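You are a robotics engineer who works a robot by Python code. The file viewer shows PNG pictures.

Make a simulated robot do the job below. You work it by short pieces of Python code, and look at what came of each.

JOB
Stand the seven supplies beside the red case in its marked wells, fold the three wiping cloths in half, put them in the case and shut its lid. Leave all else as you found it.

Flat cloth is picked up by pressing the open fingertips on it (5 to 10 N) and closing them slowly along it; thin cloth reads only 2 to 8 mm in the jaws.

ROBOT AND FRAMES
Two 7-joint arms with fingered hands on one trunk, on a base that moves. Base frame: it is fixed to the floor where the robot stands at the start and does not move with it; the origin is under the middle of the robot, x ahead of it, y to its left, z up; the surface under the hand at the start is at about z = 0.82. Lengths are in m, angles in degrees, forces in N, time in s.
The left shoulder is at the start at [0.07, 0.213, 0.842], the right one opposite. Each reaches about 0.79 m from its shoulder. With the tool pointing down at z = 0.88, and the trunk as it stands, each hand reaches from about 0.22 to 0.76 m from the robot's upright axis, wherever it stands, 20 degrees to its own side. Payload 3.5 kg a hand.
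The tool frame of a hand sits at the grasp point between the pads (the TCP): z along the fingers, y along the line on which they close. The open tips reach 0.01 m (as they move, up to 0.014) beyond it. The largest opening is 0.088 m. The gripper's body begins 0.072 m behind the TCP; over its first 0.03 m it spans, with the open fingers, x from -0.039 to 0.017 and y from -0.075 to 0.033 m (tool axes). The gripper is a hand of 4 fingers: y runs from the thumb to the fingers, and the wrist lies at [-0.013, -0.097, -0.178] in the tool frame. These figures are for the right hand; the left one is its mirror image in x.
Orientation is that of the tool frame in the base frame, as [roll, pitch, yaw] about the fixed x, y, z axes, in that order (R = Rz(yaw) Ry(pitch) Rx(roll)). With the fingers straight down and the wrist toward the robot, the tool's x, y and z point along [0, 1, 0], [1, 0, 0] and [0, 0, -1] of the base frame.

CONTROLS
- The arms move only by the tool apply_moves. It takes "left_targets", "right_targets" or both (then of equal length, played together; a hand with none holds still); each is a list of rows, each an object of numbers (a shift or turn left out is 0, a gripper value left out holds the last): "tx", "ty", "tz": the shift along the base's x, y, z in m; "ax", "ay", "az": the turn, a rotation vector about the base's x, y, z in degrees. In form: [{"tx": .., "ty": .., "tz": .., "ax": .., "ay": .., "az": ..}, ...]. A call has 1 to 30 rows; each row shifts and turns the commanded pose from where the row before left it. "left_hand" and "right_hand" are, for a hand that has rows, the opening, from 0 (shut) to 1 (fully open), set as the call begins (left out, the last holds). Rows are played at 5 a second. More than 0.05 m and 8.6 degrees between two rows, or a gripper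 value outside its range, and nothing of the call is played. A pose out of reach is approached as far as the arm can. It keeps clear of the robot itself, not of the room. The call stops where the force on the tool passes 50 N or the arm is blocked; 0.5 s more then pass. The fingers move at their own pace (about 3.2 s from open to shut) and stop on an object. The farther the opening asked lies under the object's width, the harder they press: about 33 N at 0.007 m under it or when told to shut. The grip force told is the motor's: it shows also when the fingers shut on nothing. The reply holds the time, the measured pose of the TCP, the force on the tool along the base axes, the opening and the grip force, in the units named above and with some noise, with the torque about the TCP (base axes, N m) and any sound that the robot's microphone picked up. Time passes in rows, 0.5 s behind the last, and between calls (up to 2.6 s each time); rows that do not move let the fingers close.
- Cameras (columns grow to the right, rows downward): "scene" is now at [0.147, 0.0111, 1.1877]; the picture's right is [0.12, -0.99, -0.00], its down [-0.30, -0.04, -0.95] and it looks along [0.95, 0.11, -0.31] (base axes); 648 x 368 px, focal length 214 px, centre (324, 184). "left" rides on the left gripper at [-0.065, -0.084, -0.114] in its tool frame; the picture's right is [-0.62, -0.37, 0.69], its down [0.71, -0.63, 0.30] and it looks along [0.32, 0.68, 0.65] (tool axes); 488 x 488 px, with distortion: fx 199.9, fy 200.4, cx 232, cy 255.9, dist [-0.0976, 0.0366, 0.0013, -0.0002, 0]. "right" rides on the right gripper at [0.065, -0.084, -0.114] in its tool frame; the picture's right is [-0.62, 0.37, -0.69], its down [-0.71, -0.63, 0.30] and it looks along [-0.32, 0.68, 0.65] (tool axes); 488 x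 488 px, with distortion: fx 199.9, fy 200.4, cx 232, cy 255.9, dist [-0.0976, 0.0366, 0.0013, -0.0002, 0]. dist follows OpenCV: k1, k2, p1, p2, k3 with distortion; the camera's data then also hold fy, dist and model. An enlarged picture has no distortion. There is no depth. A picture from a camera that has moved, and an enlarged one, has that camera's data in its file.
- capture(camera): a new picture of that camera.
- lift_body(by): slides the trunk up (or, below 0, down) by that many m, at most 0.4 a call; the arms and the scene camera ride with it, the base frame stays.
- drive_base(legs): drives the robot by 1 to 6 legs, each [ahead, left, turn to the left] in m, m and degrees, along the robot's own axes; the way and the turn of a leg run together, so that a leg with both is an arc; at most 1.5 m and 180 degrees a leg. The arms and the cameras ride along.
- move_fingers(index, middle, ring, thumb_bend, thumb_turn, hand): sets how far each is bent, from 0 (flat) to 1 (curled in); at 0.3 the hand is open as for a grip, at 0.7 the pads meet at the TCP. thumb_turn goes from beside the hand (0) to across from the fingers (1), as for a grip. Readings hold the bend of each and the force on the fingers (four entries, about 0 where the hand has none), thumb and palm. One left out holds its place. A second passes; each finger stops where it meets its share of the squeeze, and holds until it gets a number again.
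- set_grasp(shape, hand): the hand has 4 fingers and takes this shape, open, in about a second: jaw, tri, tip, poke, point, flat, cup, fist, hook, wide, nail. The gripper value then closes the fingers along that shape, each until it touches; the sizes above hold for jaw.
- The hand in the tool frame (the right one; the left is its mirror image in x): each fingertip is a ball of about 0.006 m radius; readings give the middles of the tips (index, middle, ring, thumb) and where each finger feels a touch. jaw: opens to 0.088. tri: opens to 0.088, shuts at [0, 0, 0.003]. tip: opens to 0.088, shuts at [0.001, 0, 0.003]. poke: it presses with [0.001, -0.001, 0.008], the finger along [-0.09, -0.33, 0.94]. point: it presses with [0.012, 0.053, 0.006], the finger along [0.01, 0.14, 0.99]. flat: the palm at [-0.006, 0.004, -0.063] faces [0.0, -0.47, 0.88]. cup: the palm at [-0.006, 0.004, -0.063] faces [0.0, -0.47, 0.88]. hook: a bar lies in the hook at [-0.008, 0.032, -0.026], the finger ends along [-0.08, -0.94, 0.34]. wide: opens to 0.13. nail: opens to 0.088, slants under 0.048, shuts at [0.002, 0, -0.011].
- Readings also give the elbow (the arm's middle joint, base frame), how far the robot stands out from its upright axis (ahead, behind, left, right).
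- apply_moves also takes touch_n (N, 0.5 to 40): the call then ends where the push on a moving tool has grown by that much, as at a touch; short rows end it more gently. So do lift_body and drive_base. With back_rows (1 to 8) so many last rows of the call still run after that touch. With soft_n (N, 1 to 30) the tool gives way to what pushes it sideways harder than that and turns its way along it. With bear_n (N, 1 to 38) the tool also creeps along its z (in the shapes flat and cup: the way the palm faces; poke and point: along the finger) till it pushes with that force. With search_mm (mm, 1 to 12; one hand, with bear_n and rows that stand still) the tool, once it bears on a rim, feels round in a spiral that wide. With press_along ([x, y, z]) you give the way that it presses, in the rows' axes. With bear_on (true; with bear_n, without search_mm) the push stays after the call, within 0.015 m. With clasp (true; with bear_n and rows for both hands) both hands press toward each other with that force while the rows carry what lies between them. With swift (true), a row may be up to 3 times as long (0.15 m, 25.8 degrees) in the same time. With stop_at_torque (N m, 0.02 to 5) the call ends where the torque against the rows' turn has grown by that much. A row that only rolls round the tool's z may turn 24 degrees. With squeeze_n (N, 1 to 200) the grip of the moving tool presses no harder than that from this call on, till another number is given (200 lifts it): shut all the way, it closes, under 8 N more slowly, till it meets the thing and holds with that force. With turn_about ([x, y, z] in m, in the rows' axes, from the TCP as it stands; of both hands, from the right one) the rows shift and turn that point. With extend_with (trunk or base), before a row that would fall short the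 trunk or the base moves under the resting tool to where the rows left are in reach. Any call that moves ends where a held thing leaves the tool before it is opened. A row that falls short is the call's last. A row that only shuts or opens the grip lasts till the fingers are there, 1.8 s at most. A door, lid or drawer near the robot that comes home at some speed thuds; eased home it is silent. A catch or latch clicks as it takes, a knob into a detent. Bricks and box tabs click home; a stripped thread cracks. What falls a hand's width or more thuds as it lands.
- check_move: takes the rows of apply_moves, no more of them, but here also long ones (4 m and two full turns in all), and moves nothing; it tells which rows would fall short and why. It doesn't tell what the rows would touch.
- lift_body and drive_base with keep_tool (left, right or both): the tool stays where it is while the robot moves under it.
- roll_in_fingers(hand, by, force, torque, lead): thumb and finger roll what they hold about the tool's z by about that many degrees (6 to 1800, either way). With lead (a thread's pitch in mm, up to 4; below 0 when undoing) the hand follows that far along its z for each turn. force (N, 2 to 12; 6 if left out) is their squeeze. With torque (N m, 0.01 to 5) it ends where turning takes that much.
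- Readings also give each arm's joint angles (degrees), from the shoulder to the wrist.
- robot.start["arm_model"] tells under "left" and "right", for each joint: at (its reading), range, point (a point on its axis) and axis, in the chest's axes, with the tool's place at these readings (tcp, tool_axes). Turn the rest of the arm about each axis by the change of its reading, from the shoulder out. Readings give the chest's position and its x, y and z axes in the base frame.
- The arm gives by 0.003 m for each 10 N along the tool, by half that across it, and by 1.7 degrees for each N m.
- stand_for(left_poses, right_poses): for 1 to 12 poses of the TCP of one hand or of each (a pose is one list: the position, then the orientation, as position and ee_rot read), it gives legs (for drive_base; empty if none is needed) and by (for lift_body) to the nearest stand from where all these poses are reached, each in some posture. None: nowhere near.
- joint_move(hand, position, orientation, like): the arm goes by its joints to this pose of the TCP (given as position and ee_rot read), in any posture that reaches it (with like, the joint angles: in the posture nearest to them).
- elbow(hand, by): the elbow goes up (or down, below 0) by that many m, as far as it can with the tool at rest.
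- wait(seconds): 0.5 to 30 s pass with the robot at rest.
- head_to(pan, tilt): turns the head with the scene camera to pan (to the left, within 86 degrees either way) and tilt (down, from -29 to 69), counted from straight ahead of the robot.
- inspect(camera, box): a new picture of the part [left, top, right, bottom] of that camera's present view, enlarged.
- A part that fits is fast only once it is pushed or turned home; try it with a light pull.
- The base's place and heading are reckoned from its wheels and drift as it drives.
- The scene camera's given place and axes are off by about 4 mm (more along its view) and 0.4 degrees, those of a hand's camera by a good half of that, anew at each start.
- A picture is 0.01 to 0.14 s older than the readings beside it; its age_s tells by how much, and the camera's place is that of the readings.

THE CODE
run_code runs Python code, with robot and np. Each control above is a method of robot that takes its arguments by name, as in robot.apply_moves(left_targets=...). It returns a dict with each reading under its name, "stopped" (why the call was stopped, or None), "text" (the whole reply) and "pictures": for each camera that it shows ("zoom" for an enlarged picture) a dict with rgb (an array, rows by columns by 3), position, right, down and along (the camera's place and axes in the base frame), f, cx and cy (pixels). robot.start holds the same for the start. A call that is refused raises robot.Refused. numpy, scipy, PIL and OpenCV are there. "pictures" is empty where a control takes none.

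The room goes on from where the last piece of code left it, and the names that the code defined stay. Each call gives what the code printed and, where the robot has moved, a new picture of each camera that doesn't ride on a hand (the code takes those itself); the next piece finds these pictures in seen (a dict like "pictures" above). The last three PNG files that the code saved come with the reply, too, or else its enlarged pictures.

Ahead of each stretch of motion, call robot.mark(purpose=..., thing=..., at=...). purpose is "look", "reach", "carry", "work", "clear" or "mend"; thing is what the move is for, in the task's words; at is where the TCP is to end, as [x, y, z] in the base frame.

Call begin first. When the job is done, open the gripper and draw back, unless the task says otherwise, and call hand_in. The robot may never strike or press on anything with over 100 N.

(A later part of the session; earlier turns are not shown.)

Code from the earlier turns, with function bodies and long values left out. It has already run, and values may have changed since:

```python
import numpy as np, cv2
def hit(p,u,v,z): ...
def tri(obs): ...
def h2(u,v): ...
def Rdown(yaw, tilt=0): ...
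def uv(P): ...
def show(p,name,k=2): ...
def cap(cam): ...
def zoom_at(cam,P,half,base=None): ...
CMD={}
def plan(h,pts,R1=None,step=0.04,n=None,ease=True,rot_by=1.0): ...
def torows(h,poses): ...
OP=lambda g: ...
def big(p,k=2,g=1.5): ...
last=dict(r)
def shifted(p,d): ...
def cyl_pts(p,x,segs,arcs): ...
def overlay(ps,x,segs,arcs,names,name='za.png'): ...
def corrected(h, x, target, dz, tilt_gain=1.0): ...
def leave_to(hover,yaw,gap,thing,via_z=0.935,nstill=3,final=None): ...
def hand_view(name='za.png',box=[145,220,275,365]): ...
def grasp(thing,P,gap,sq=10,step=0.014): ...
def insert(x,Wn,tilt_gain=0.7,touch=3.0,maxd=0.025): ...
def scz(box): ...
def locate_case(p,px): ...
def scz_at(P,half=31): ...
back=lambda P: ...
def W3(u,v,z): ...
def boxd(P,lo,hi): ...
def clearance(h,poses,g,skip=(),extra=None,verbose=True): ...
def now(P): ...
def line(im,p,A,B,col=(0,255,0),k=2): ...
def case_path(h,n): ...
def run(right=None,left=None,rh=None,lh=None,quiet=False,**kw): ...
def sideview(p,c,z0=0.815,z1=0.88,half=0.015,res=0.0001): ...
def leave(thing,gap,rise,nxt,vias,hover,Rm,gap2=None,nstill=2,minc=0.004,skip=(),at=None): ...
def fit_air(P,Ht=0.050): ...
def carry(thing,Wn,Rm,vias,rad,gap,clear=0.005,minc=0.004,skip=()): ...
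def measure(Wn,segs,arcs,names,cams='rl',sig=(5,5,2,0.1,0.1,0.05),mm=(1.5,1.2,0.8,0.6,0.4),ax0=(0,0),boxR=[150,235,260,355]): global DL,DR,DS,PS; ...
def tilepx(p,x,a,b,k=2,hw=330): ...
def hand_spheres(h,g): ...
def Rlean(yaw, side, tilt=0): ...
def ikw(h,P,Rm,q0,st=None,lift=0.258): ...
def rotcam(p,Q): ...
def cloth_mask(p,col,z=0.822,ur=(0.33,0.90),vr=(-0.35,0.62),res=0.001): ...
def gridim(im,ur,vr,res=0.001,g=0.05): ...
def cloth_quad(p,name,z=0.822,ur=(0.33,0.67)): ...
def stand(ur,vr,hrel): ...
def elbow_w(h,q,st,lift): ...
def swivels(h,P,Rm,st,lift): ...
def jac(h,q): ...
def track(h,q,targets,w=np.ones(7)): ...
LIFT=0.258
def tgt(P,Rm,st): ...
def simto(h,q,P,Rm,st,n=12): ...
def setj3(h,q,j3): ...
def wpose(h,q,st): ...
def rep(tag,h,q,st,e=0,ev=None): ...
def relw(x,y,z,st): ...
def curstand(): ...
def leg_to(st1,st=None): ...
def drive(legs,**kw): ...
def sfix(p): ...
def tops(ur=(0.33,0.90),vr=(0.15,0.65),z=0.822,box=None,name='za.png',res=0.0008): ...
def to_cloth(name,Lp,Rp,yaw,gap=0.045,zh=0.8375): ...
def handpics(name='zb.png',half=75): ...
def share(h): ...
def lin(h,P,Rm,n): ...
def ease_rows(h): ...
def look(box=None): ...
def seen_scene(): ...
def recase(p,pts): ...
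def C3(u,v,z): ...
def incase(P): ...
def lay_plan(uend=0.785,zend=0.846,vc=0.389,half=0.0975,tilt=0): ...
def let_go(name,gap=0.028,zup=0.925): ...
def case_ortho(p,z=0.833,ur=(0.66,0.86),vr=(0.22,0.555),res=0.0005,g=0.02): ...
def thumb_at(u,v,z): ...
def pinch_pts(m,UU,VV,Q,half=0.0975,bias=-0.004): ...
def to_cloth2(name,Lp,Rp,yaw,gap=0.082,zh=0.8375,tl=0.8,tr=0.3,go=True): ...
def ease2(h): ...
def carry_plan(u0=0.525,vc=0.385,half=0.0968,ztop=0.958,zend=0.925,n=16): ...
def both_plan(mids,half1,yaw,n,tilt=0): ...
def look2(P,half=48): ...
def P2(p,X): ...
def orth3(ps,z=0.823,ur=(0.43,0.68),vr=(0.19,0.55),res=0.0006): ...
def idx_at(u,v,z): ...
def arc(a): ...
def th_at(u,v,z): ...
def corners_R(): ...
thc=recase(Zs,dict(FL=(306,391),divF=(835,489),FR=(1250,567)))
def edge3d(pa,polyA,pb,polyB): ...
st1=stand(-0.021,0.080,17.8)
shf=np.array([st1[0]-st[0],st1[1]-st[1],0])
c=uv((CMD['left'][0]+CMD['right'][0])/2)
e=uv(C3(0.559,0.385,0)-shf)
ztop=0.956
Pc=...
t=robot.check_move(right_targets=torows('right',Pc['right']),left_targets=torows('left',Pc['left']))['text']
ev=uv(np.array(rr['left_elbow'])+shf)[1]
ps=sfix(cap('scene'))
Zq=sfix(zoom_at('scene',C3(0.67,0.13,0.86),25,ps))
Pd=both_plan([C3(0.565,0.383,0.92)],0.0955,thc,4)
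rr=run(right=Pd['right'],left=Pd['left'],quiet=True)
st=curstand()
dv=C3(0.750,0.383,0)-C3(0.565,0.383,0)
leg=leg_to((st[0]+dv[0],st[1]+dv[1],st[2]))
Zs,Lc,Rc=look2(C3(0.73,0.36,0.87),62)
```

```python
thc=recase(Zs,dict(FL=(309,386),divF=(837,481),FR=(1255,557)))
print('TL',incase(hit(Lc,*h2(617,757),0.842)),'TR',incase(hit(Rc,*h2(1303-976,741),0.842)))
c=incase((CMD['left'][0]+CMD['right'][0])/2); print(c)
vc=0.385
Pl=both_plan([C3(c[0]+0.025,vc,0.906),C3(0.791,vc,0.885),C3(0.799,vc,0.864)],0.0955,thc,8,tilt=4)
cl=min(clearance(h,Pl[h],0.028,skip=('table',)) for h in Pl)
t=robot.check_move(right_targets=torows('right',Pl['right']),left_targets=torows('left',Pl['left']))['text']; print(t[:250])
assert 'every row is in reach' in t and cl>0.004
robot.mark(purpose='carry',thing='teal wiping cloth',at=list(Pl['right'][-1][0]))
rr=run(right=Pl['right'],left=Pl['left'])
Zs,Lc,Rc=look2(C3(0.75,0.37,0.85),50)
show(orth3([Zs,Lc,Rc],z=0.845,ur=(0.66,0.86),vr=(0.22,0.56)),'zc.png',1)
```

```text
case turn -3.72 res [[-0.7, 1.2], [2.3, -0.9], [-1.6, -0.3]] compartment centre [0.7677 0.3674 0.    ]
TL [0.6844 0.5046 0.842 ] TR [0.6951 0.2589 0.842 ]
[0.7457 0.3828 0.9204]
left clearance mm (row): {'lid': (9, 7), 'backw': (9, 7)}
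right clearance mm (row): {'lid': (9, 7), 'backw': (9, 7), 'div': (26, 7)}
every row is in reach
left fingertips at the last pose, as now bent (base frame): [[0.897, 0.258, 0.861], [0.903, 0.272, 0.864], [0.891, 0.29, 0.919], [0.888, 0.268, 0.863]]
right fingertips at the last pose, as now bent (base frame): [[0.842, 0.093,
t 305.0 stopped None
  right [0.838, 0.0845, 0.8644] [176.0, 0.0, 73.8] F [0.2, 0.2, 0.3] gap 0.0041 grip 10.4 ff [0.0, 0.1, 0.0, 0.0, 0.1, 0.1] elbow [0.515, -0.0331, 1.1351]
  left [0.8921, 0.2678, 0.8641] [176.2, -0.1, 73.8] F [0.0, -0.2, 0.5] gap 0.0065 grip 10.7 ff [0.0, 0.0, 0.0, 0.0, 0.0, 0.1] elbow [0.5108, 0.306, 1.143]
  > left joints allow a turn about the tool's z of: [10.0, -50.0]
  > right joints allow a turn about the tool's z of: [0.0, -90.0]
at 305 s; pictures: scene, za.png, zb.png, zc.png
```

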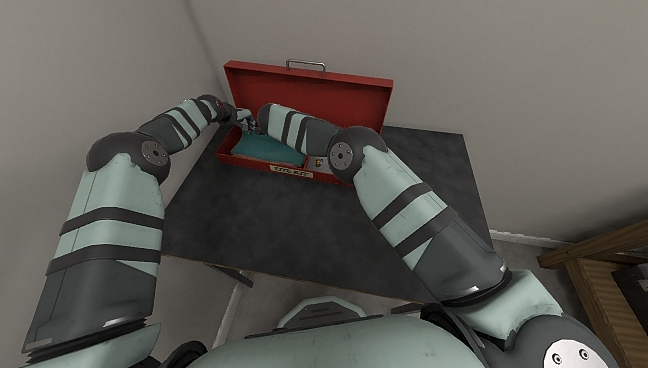

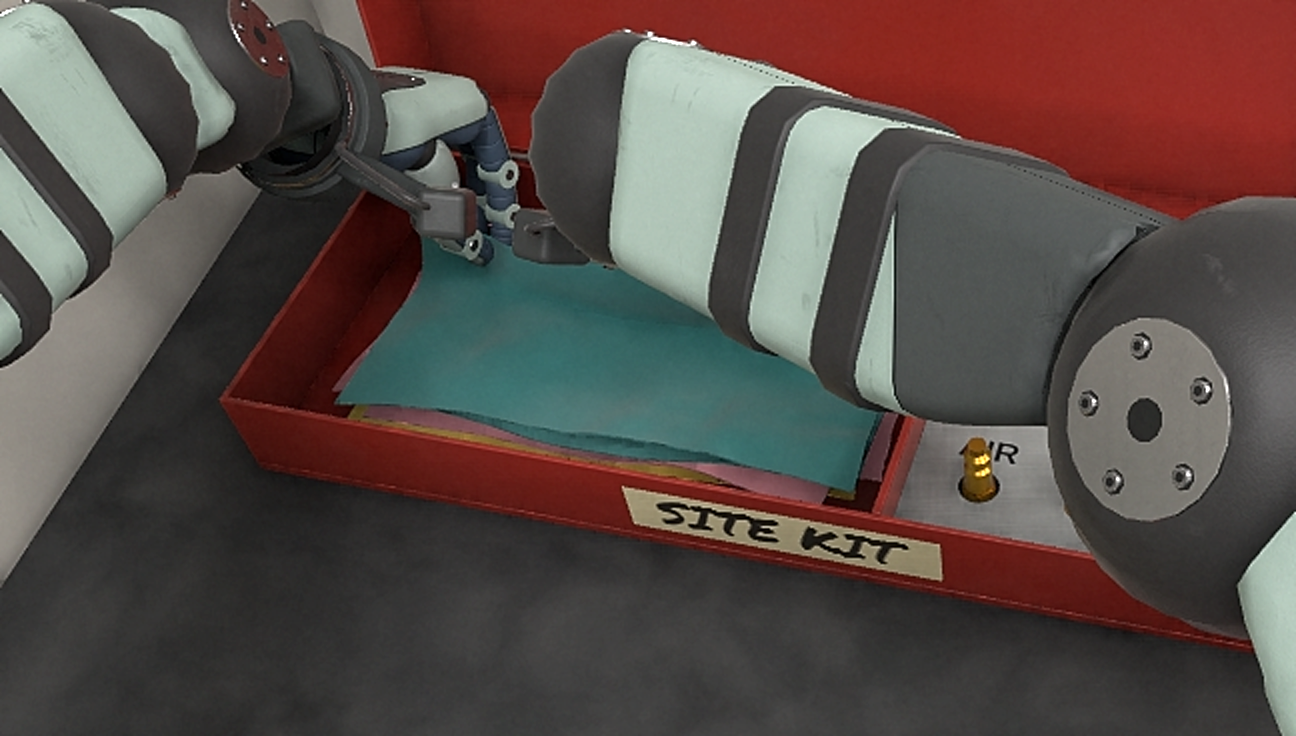

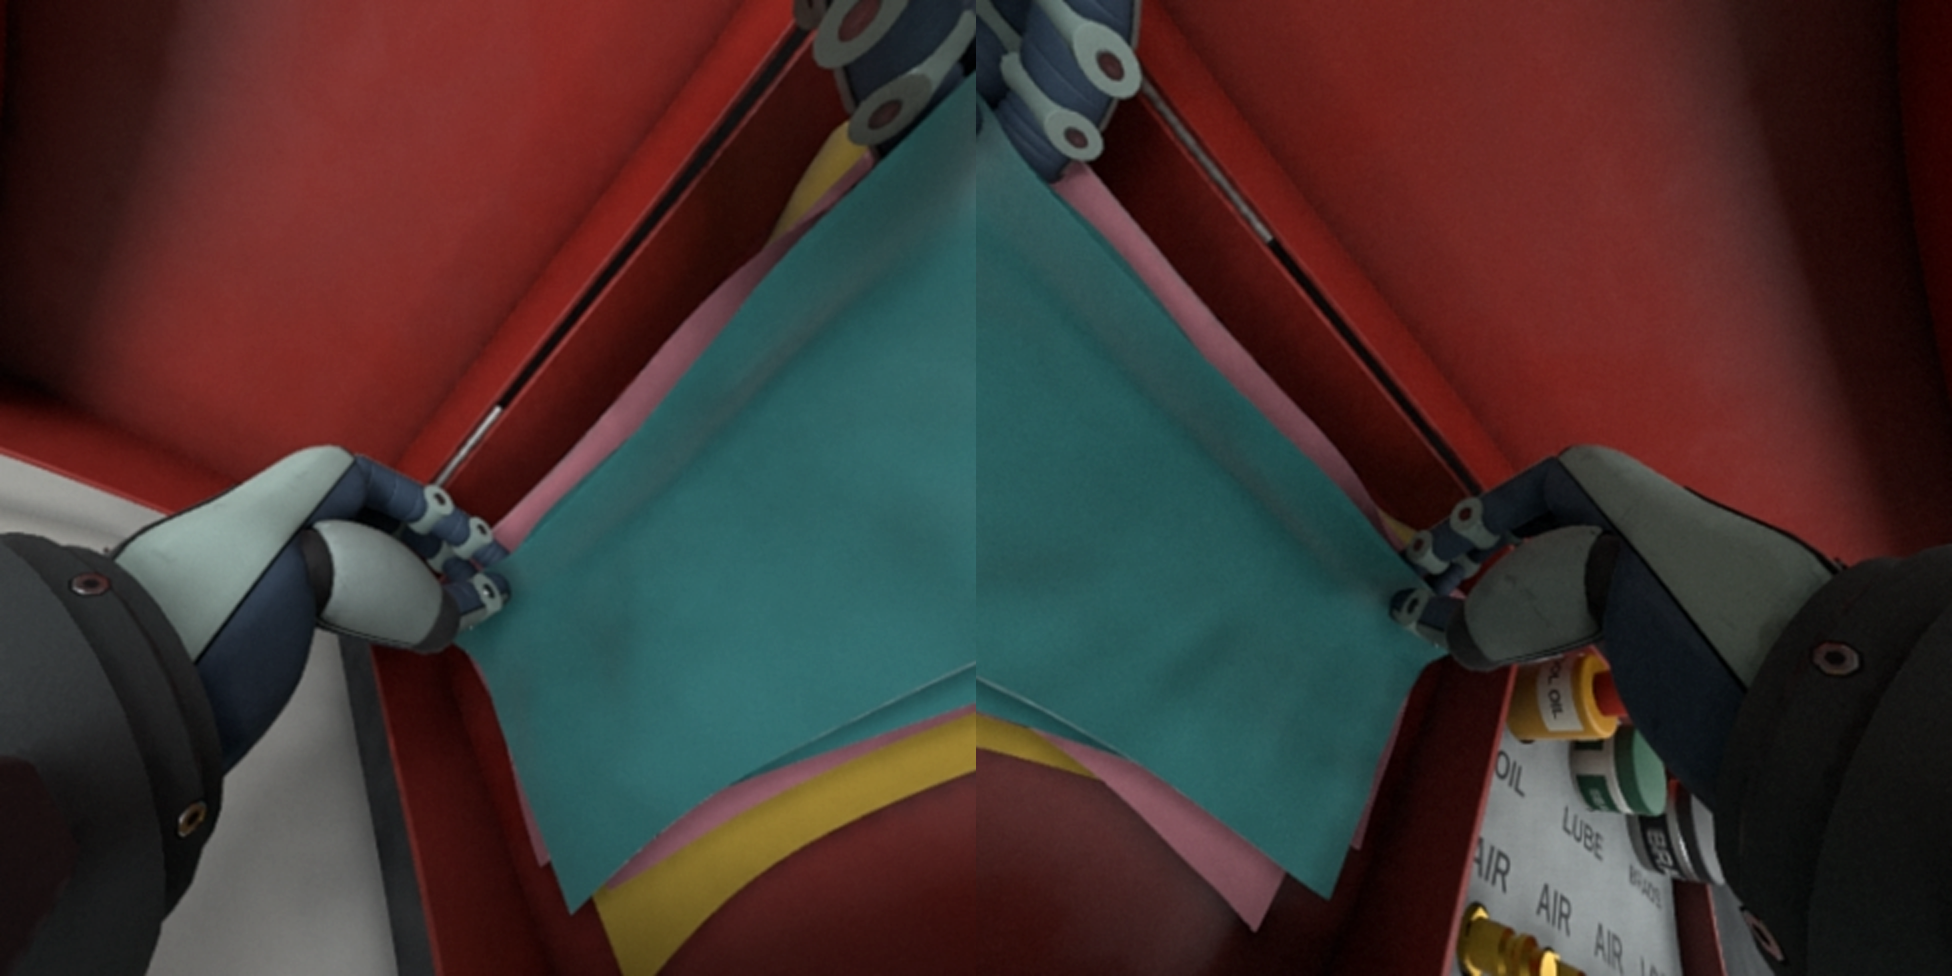

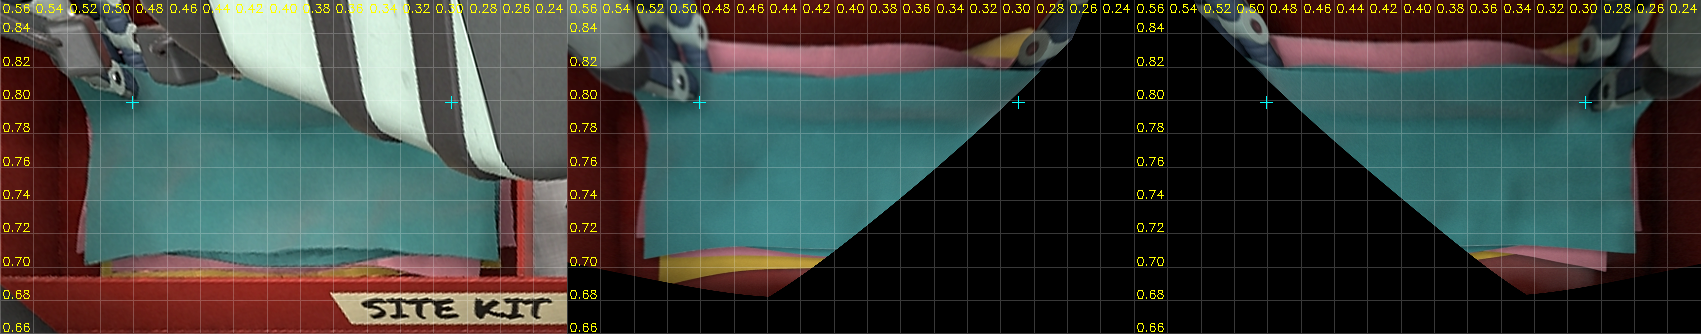

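```python
P={}
for h in ('left','right'):
    p,Rm=CMD[h]; c=incase(p)
    P[h]=[(C3(c[0]-0.001,c[1],c[2]),Rm),(C3(c[0]-0.002,c[1],c[2]+0.002),Rm)]
    sv=CMD[h]; CMD[h]=P[h][-1]; P[h]+=plan(h,[C3(c[0]-0.003,c[1],c[2]+0.018),C3(c[0]-0.007,c[1],0.905),C3(c[0]-0.025,c[1]-0.008,0.935),C3(0.752,c[1]-0.025,0.965)],Rdown(-12.6+thc,8),n=10); CMD[h]=sv
    clearance(h,P[h],0.034,skip=('table',))
t=robot.check_move(right_targets=torows('right',P['right']),left_targets=torows('left',P['left']))['text']; print(t[:30]); assert 'every row is in reach' in t
print([round(x[0][2],3) for x in P['left']])
robot.mark(purpose='clear',thing='teal wiping cloth',at=list(P['right'][-1][0]))
rr=run(right=P['right'],left=P['left'],rh=OP(0.034),lh=OP(0.034))
Zs,Lc,Rc=look2(C3(0.76,0.33,0.86),55)
Zh=sfix(zoom_at('scene',C3(0.885,0.285,1.07),20,sfix(cap('scene')))); show(big(Zh,2,1.2),'zc.png',1)
```

```text
left clearance mm (row): {'backw': (7, 0), 'lid': (7, 0)}
right clearance mm (row): {'backw': (7, 0), 'lid': (7, 0), 'div': (26, 0)}
every row is in reach
left fin
[np.float64(0.864), np.float64(0.866), np.float64(0.87), np.float64(0.878), np.float64(0.89), np.float64(0.907), np.float64(0.921), np.float64(0.935), np.float64(0.948), np.float64(0.957), np.float64(0.963), np.float64(0.965)]
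t 308.6 stopped None
  right [0.7867, 0.0737, 0.9658] [172.2, -0.1, 73.7] F [0.3, 0.0, 0.2] gap 0.0353 grip 0.2 ff [0.0, 0.0, 0.0, 0.0, 0.0, 0.0] elbow [0.498, -0.0748, 1.2391]
  left [0.8395, 0.257, 0.9655] [171.9, -0.2, 73.6] F [0.0, 0.0, -0.2] gap 0.034 grip 0.0 ff [0.1, 0.0, 0.0, 0.0, 0.1, 0.1] elbow [0.458, 0.329, 1.26]
  > left joints allow a turn about the tool's z of: [50.0, -50.0]
  > right joints allow a turn about the tool's z of: [10.0, -130.0]
at 309 s; pictures: scene, za.png, zb.png, zc.png
```

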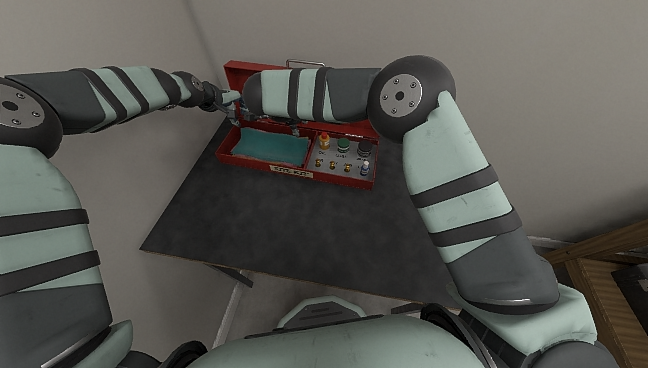

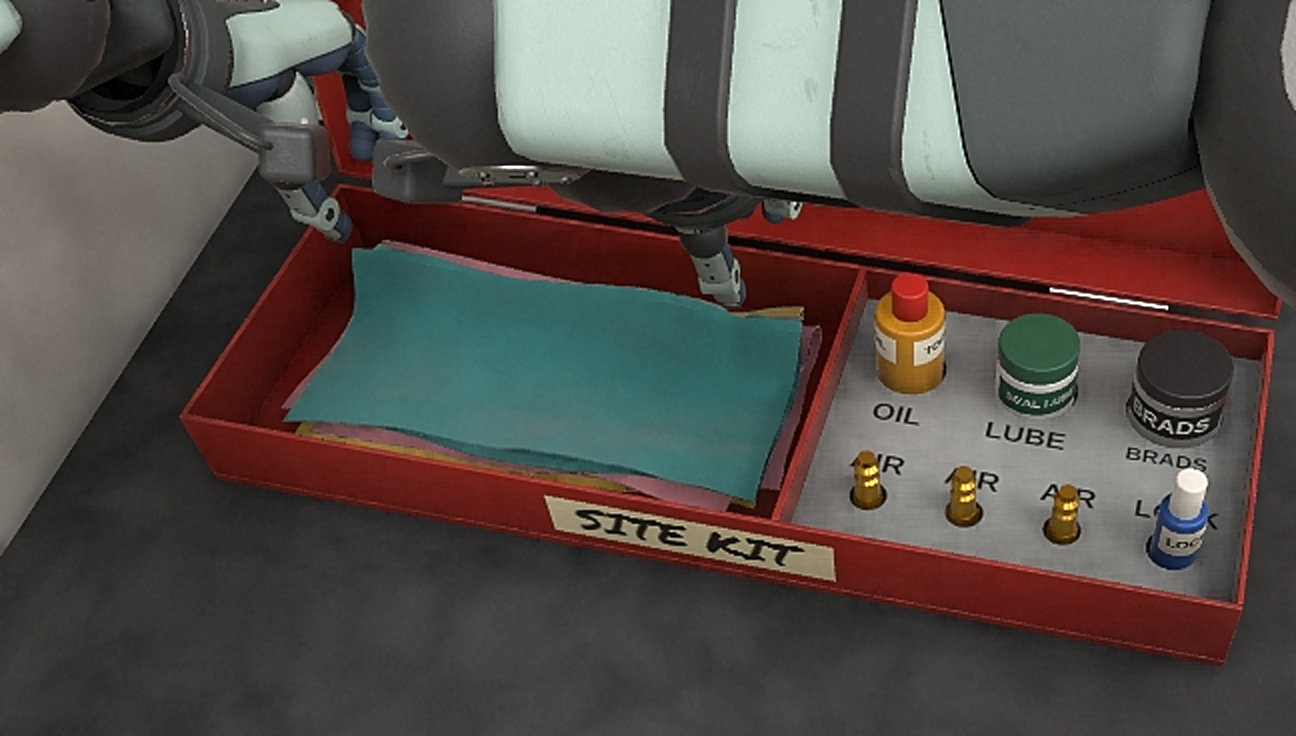

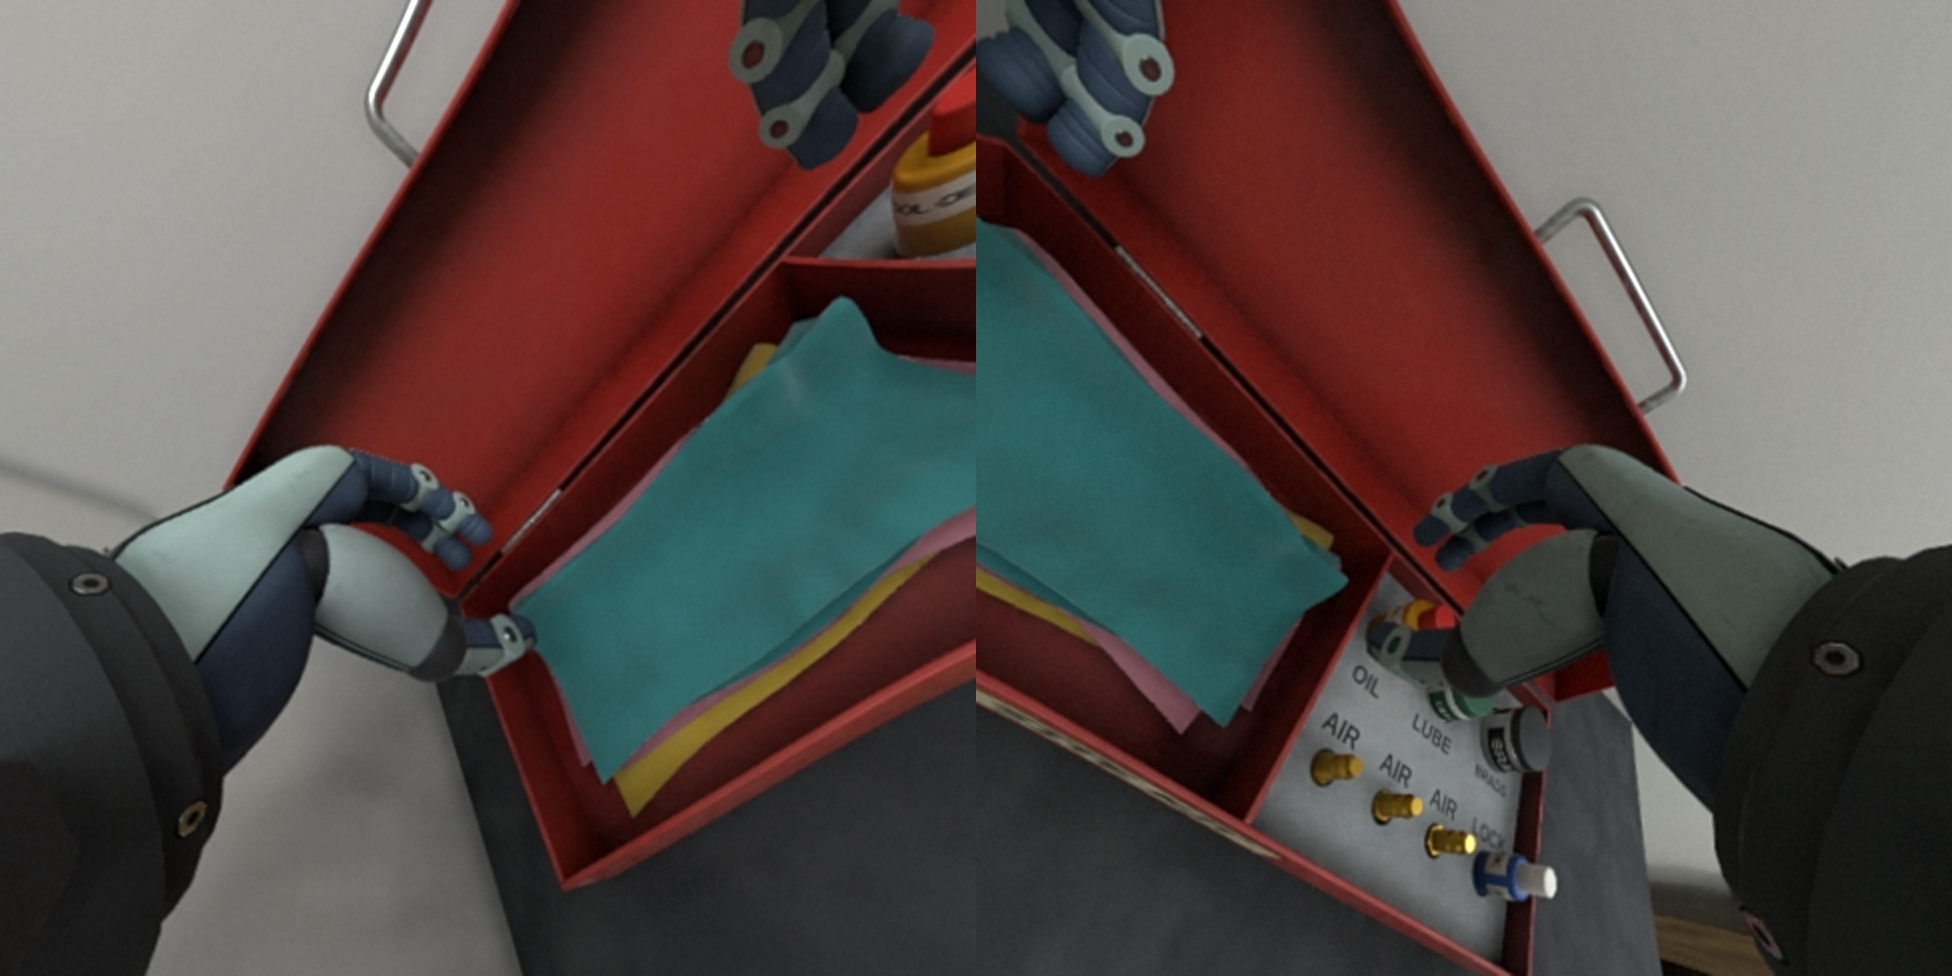

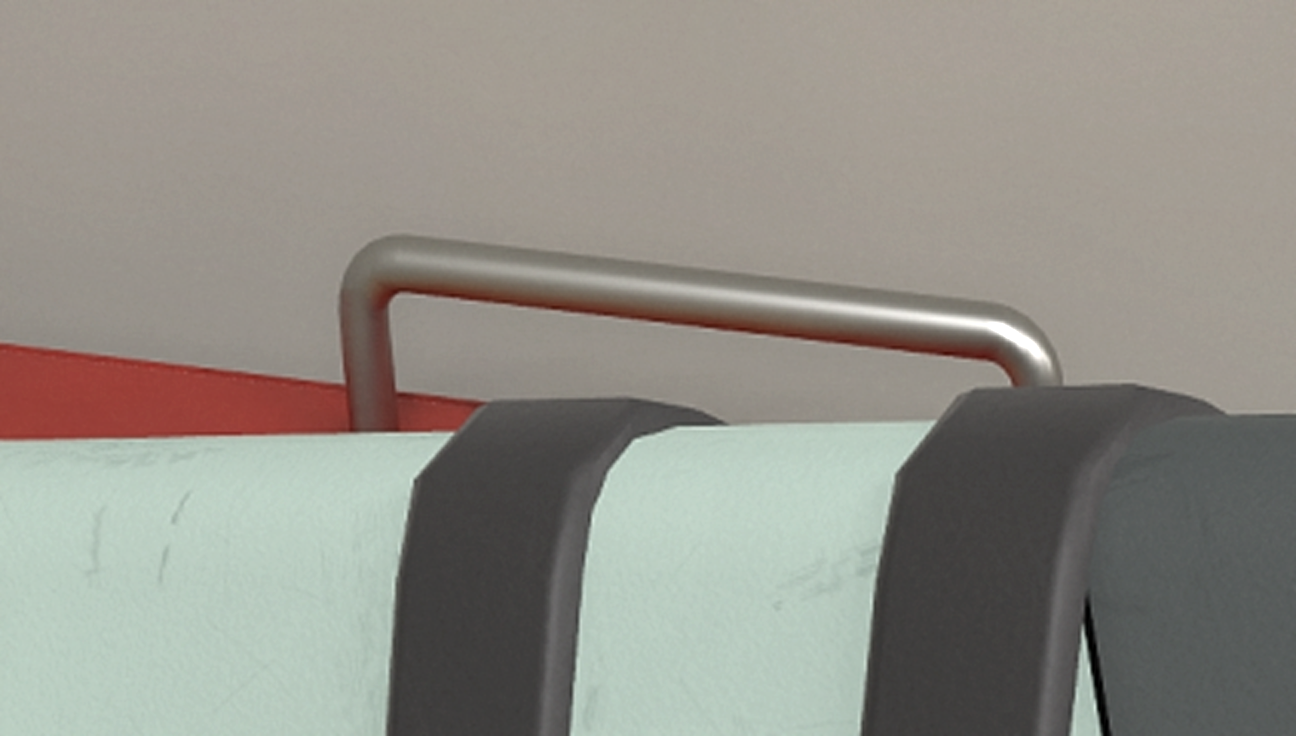

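```python
thc=recase(Zs,dict(FL=(181,416),BL=(338,185),divF=(778,521),divB=(863,270),FR=(1244,603),BR=(1274,332)))
for k,o in dict(hL=[(Zh,*h2(365,259)),(Rc,*h2(1585-976,199)),(Lc,*h2(369,108))],hL2=[(Zh,*h2(365,259)),(Rc,*h2(1585-976,199))],hR=[(Zh,*h2(1040,335)),(Rc,*h2(1684-976,384))],
   pinL=[(Zs,*h2(462,200)),(Rc,*h2(1117-976,247)),(Lc,*h2(503,551))],pinR=[(Zs,*h2(540,210)),(Rc,*h2(1200-976,337)),(Lc,*h2(558,492))]).items():
    X,r_=tri(o); print(k,incase(X),r_)
print('pin right',incase(hit(Zs,*h2(1050,290),0.874)),incase(hit(Zs,*h2(1168,308),0.874)))
print('bar thickness mm',55/2/Zh['f']*np.linalg.norm(C3(0.895,0.285,1.088)-np.array(Zh['position']))*1000)
Zo=sfix(zoom_at('scene',C3(0.76,0.13,0.86),20,sfix(cap('scene')))); show(big(Zo,2,1.3),'za.png',1)
```

```text
case turn -3.54 res [[-1.1, 1.8], [1.0, 1.1], [1.8, 0.6], [-0.4, -0.3], [-3.3, -0.5], [2.0, -2.8]] compartment centre [0.7669 0.3671 0.    ]
hL [0.9016 0.3373 1.0762] [0.002, 0.0022, 0.0028]
hL2 [0.8966 0.335  1.0771] [0.0005, 0.0005]
hR [0.8975 0.2265 1.0769] [0.0006, 0.0006]
pinL [0.8952 0.5063 0.8334] [0.0091, 0.0072, 0.0019]
pinR [0.8722 0.4323 0.8554] [0.0021, 0.0023, 0.0007]
pin right [0.8486 0.1422 0.874 ] [0.8487 0.0814 0.874 ]
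bar thickness mm 9.784327293965909
at 309 s; pictures: za.png
```

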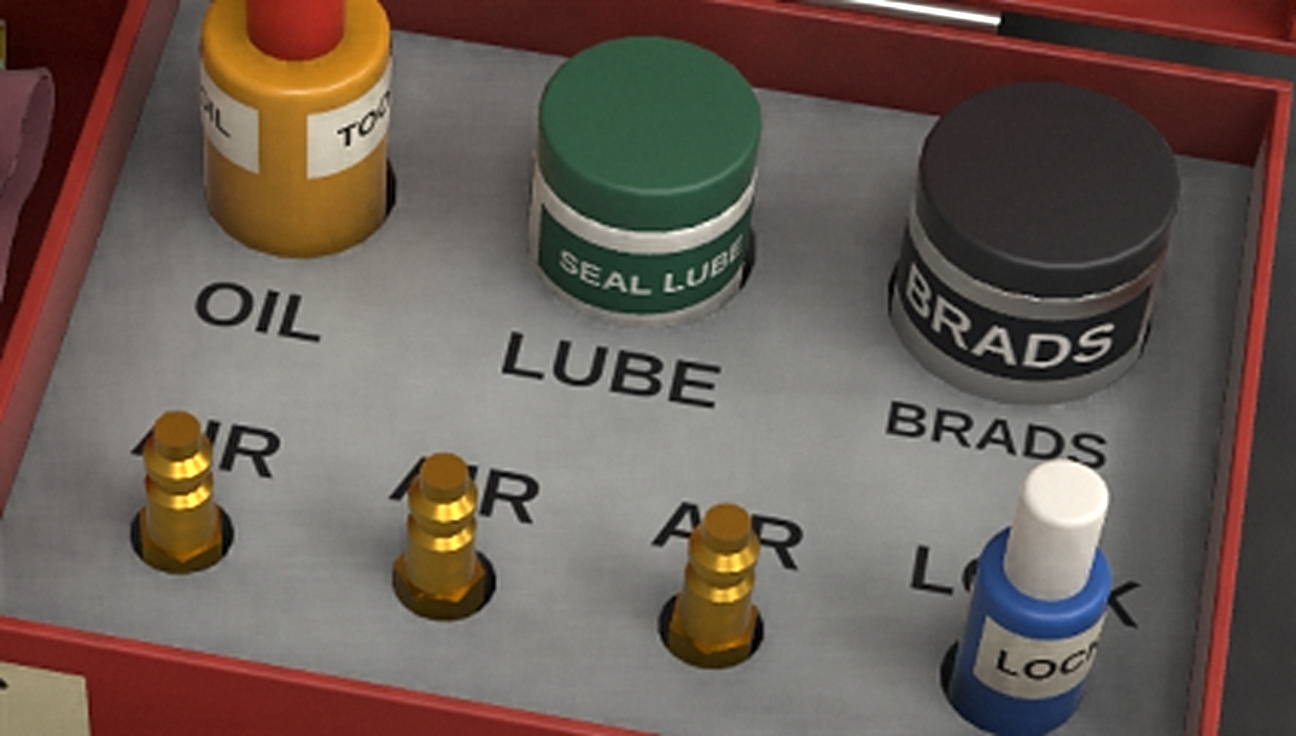

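```python
HG=np.array([0.85,0.873]); B0=np.array([0.897,1.077]); Rb=np.linalg.norm(B0-HG); ph0=np.degrees(np.arctan2(B0[1]-HG[1],HG[0]-B0[0])); print(Rb,ph0)
def bar(ph,v=0.281): return C3(HG[0]-Rb*np.cos(np.radians(ph)),v,HG[1]+Rb*np.sin(np.radians(ph)))
st=curstand()
def arc_poses(t0,t1,side,v,n=8):
    return [(bar(ph0+(8-ph0)*a,v),Rlean(-12.6+thc,side,t0+(t1-t0)*a)) for a in np.linspace(0,1,n)]
for h,t0,t1,side,v in (('left',15,45,0,0.29),('left',25,45,0,0.29),('left',30,48,0,0.29),('right',20,45,0,0.262),('right',20,45,25,0.262),('right',20,45,-25,0.262)):
    A=arc_poses(t0,t1,side,v); pre=[(C3(0.77,0.33 if h=='left' else 0.24,1.10),A[0][1])]
    other={'right':[(C3(0.58,-0.10,0.98),Rdown(-12.6+10,15))]*9} if h=='left' else {'left':[(C3(0.62,0.47,1.0),Rdown(-12.6+10,0))]*9}
    a={h+'_targets':torows(h,pre+A)}; 
    for k,x in other.items(): a[k+'_targets']=torows(k,x)
    print(h,t0,t1,side,robot.check_move(**a)['text'].split('fingertips')[0][:330])
    q=np.array(last[h+'_joint angles'])
    for i,(p,Rm) in enumerate(pre+A):
        q,e,ev=simto(h,q,p,Rm,st,n=8)
        if i in (1,5,8): rep(str(i),h,q,st,e,ev)
```

```text
0.20934421415458318 102.97410272923668
left 15 45 0 left hand would fall short: row 2, 9 (row 2: the arm is stretched; short by 0.017 m and 0.0 degrees; another posture of the arm reaches the last pose; with extend_with the robot looks for a place from which the rows are in reach)
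right hand would fall short: row 1, 2, 3, 4, 5, 6, 7, 8, 9 (row 1: joint 4 at its end (1 is at the s
1        left  [118. -22. -11.  37. -15. -30.  14.] tcp [0.862 0.27  1.025] elbow [0.438 0.267 1.206] err 63.9 max v 0.345
5        left  [154. -22.   2. 113. -17.  32.   5.] tcp [0.713 0.271 1.03 ] elbow [0.334 0.228 1.333] err 0.1 max v 0.231
8        left  [126. -22. -10. 126. -36.  84.  -9.] tcp [0.644 0.326 0.914] elbow [0.422 0.262 1.24 ] err 51.5 max v 0.262
left 25 45 0 right hand would fall short: row 1, 2, 3, 4, 5, 6, 7, 8, 9 (row 1: joint 4 at its end (1 is at the shoulder); short by 0.151 m and 6.0 degrees; the last pose is in reach with the trunk moved by -0.2 m; with extend_with the robot looks for a place from which the rows are in reach)
left 
1        left  [117. -12.  25.  34.  10. -19. -18.] tcp [0.898 0.26  1.077] elbow [0.439 0.298 1.207] err 0.0 max v 0.360
5        left  [145.   7.  26. 115.   5.  38. -17.] tcp [0.713 0.271 1.03 ] elbow [0.336 0.37  1.327] err 0.0 max v 0.370
8        left  [112. -22. -31. 140. -55. 103.  -7.] tcp [0.532 0.445 0.894] elbow [0.447 0.279 1.183] err 203.0 max v 0.360
left 30 48 0 right hand would fall short: row 1, 2, 3, 4, 5, 6, 7, 8, 9 (row 1: joint 4 at its end (1 is at the shoulder); short by 0.151 m and 6.0 degrees; the last pose is in reach with the trunk moved by -0.2 m; with extend_with the robot looks for a place from which the rows are in reach)
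left 
1        left  [120. -10.  27.  44.   9.  -8. -18.] tcp [0.898 0.26  1.077] elbow [0.432 0.309 1.222] err 0.0 max v 0.367
5        left  [144.   8.  26. 116.   2.  44. -20.] tcp [0.713 0.271 1.03 ] elbow [0.34  0.375 1.322] err 0.0 max v 0.375
8        left  [125. -22.  -7. 126. -26.  88.  -3.] tcp [0.645 0.32  0.912] elbow [0.424 0.261 1.235] err 45.9 max v 0.306
right 20 45 0 right hand would fall short: row 2, 6, 7, 8, 9 (row 2: the arm would meet the robot's body; short by 0.026 m and 0.0 degrees; the last pose is in reach with the trunk moved by 0.1 m; with extend_with the robot looks for a place from which the rows are in reach)
left 
1        right [110. -22.  -1.  17.  40. -40.   7.] tcp [0.909 0.207 1.079] elbow [0.511 0.07  1.168] err 27.7 max v 0.077
5        right [135. -21.  51.  88.  79.  14.  35.] tcp [0.711 0.243 1.03 ] elbow [0.443 0.067 1.277] err 0.0 max v 0.067
8        right [114. -22.  39.  91.  83.  19.  73.] tcp [0.719 0.176 0.878] elbow [0.492 0.082 1.19 ] err 107.6 max v 0.082
right 20 45 25 right hand would fall short: row 8, 9 (row 8: the arm would meet the robot's body; short by 0.037 m and 3.0 degrees; another posture of the arm reaches the last pose; with extend_with the robot looks for a place from which the rows are in reach)
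left 
1        right [121.   5.  51.  56.  39.   5.  -5.] tcp [0.896 0.232 1.077] elbow [ 0.541 -0.039  1.237] err 0.0 max v -0.039
5        right [130.  -1.  58. 108.  72.  42.  43.] tcp [0.711 0.243 1.03 ] elbow [ 0.505 -0.018  1.279] err 0.0 max v -0.018
8        right [112. -22.  31. 107.  83.  39. 110.] tcp [0.706 0.161 0.863] elbow [0.499 0.081 1.177] err 114.7 max v 0.081
right 20 45 -25 right hand would fall short: row 1, 2, 3, 4, 5, 6, 7, 8, 9 (row 1: the arm would meet the robot's body; short by 0.092 m and 19.0 degrees; the last pose is in reach with the trunk moved by 0.15 m; with extend_with the robot looks for a place from which the rows are in reach)
left 
1        right [ 121.  -22.  -11.    3.  -83. -114.  171.] tcp [0.742 0.209 1.172] elbow [0.498 0.061 1.217] err 182.1 max v 0.072
5        right [121. -22.  60.  52.  83.  23.   5.] tcp [0.77  0.276 1.069] elbow [0.472 0.082 1.225] err 77.7 max v 0.082
8        right [105. -22.  29.  68.  83.   0.  48.] tcp [0.759 0.104 0.845] elbow [0.506 0.082 1.145] err 194.0 max v 0.082
at 309 s; pictures: scene
```

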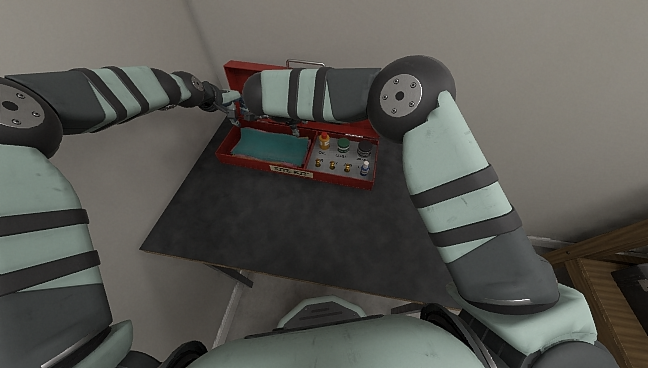

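```python
def arc_poses2(t0,t1,s0,s1,v,n=24,phe=8):
    return [(bar(ph0+(phe-ph0)*a,v),Rlean(-12.6+thc,s0+(s1-s0)*a,t0+(t1-t0)*a)) for a in np.linspace(0,1,n)]
restR=(C3(0.72,-0.13,0.99),Rdown(-12.6+15,15))
for t0,t1,s0,s1,v in ((25,42,0,0,0.295),(25,42,-10,-10,0.295),(25,42,-20,-20,0.29),(25,45,-10,-25,0.29)):
    A=arc_poses2(t0,t1,s0,s1,v); pre=[(C3(0.77,0.36,1.09),A[0][1]),(C3(0.88,v,1.115),A[0][1])]
    r_=robot.check_move(left_targets=torows('left',pre+A),right_targets=torows('right',[(C3(0.73,0.1,0.99),restR[1])]+[restR]*(len(A)+1)))['text']
    print(t0,t1,s0,s1,r_.split('fingertips')[0][:330])
    q=np.array(last['left_joint angles'])
    for i,(p,Rm) in enumerate(pre+A):
        q,e,ev=simto('left',q,p,Rm,st,n=20 if i<3 else 4)
        if i in (1,2,14,20,25): rep(str(i),'left',q,st,e,ev)
```

```text
25 42 0 0 every row is in reach
left 
1        left  [124. -10.  27.  42.  10. -20. -17.] tcp [0.881 0.266 1.115] elbow [0.422 0.306 1.242] err 0.0 max v 0.381
2        left  [117. -12.  25.  34.  10. -20. -18.] tcp [0.898 0.265 1.077] elbow [0.439 0.301 1.206] err 0.0 max v 0.306
14       left  [146.   7.  27. 110.   6.  31. -16.] tcp [0.726 0.275 1.041] elbow [0.334 0.368 1.329] err 0.0 max v 0.368
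20       left  [139.   9.  21. 126.  -8.  55. -29.] tcp [0.668 0.279 0.973] elbow [0.353 0.39  1.304] err 0.0 max v 0.390
25       left  [120.  -9.  -5. 123. -72.  72. -65.] tcp [0.644 0.281 0.902] elbow [0.43  0.329 1.222] err 0.0 max v 0.350
25 42 -10 -10 every row is in reach
left 
1        left  [121.  -5.  31.  40.   3. -23. -16.] tcp [0.881 0.266 1.115] elbow [0.425 0.332 1.231] err 0.0 max v 0.413
2        left  [113.  -7.  30.  31.   2. -24. -17.] tcp [0.898 0.265 1.077] elbow [0.442 0.324 1.193] err 0.0 max v 0.331
14       left  [142.  16.  26. 109.  -6.  26. -25.] tcp [0.726 0.275 1.041] elbow [0.332 0.414 1.31 ] err 0.0 max v 0.414
20       left  [133.  22.  20. 123. -26.  45. -49.] tcp [0.668 0.279 0.973] elbow [0.342 0.453 1.271] err 0.0 max v 0.453
25       left  [112.  24.  16. 122. -60.  49. -84.] tcp [0.644 0.281 0.902] elbow [0.379 0.479 1.176] err 0.0 max v 0.479
25 42 -20 -20 every row is in reach
left 
1        left  [117.  -2.  35.  35.  -3. -28. -14.] tcp [0.881 0.261 1.115] elbow [0.431 0.349 1.212] err 0.0 max v 0.441
2        left  [107.  -5.  35.  23.  -4. -30. -16.] tcp [0.898 0.26  1.077] elbow [0.448 0.334 1.166] err 0.0 max v 0.349
14       left  [137.  22.  28. 106. -14.  19. -30.] tcp [0.726 0.27  1.041] elbow [0.332 0.448 1.285] err 0.0 max v 0.448
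20       left  [128.  30.  22. 120. -33.  33. -54.] tcp [0.667 0.274 0.973] elbow [0.334 0.488 1.24 ] err 0.0 max v 0.488
25       left  [109.  32.  21. 119. -55.  35. -80.] tcp [0.644 0.276 0.902] elbow [0.357 0.507 1.158] err 0.0 max v 0.507
25 45 -10 -25 every row is in reach
left 
1        left  [121.  -5.  31.  40.   4. -23. -16.] tcp [0.881 0.261 1.115] elbow [0.425 0.329 1.232] err 0.0 max v 0.413
2        left  [114.  -8.  30.  32.   3. -23. -17.] tcp [0.898 0.26  1.077] elbow [0.442 0.322 1.195] err 0.0 max v 0.329
14       left  [138.  21.  27. 107. -15.  23. -30.] tcp [0.726 0.27  1.041] elbow [0.333 0.441 1.29 ] err 0.0 max v 0.441
20       left  [126.  30.  20. 119. -39.  32. -58.] tcp [0.667 0.274 0.973] elbow [0.338 0.491 1.231] err 0.0 max v 0.491
25       left  [106.  33.  20. 115. -61.  28. -80.] tcp [0.644 0.276 0.902] elbow [0.358 0.51  1.143] err 0.0 max v 0.510
at 309 s; pictures: scene
```

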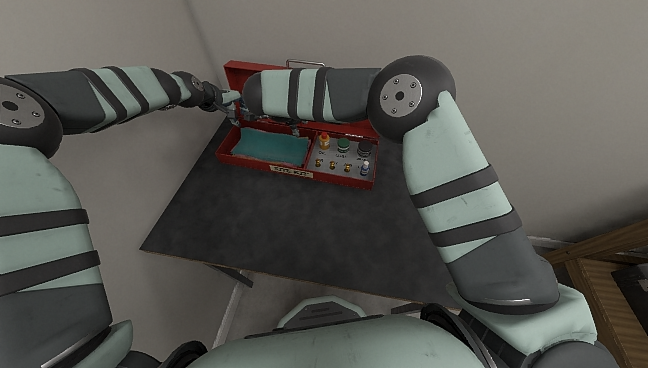

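```python
Rg=Rlean(-12.6+thc,-8,25); vg=0.290
G=bar(ph0,vg)+0.002*Rg[:,2]; pre=G-0.032*Rg[:,2]
PL=plan('left',[C3(0.752,0.415,1.04),C3(0.79,0.345,1.108),C3(0.845,0.305,1.122),pre],Rg,n=13,rot_by=0.8)
PR=plan('right',[C3(0.735,0.12,0.985),restR[0]],restR[1],n=13)
c1=clearance('left',PL,0.034,skip=('table',)); c2=clearance('right',PR,0.035)
t=robot.check_move(right_targets=torows('right',PR),left_targets=torows('left',PL))['text']; print(t[:250])
qs=track('left',np.array(last['left_joint angles']),[tgt(p,Rm,st) for p,Rm in PL]); print('elbow v',max(uv(elbow_w('left',x,st,LIFT))[1] for x in qs))
print(max(np.linalg.norm(a[0]-b[0]) for a,b in zip(PR[1:],PR[:-1])),incase(pre))
```

```text
left clearance mm (row): {'handle': (10, 12), 'lid': (29, 12)}
right clearance mm (row): {}
every row is in reach
left fingertips at the last pose, as now bent (base frame): [[0.94, 0.051, 1.112], [0.945, 0.065, 1.11], [0.906, 0.098, 1.14], [0.902, 0.07, 1.092]]
right fingertips at the last pose, as now bent (base frame): [[0.668, -0.288, 0
elbow v 0.42172875612538285
0.04044051109966751 [0.8844 0.2942 1.1039]
at 309 s; pictures: scene
```

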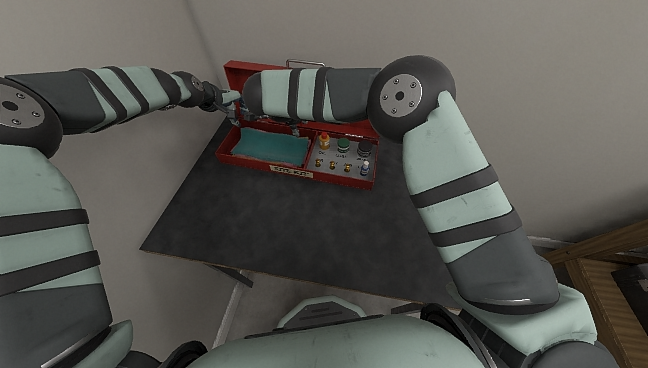

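```python
robot.mark(purpose='reach',thing='lid of the red case',at=list(G))
rr=run(right=PR,left=PL)
Lc=cap('left'); im=big(Lc,2,1.3).copy()
for v_ in (0.2265,0.281,0.335): cv2.drawMarker(im,P2(Lc,bar(ph0,v_)),(0,255,0),cv2.MARKER_CROSS,12,1)
show(im,'zb.png',1)
Zh2=sfix(zoom_at('scene',C3(0.885,0.285,1.08),24,sfix(cap('scene')))); show(big(Zh2,2,1.2),'za.png',1)
```

```text
t 312.6 stopped None
  right [0.646, -0.2957, 0.9908] [165.1, -0.3, 92.7] F [0.0, -0.3, 0.2] gap 0.0353 grip 0.0 ff [0.0, 0.0, 0.0, 0.1, 0.0, 0.1] elbow [0.3052, -0.4691, 1.1051]
  left [0.921, 0.0655, 1.1037] [154.8, 7.1, 70.6] F [-0.3, 0.1, -0.2] gap 0.034 grip 0.0 ff [0.1, 0.0, 0.0, 0.0, 0.1, 0.0] elbow [0.488, 0.2261, 1.23]
  > left joints allow a turn about the tool's z of: [20.0, -30.0]
  > right joints allow a turn about the tool's z of: [240.0, -200.0]
at 313 s; pictures: scene, zb.png, za.png
```

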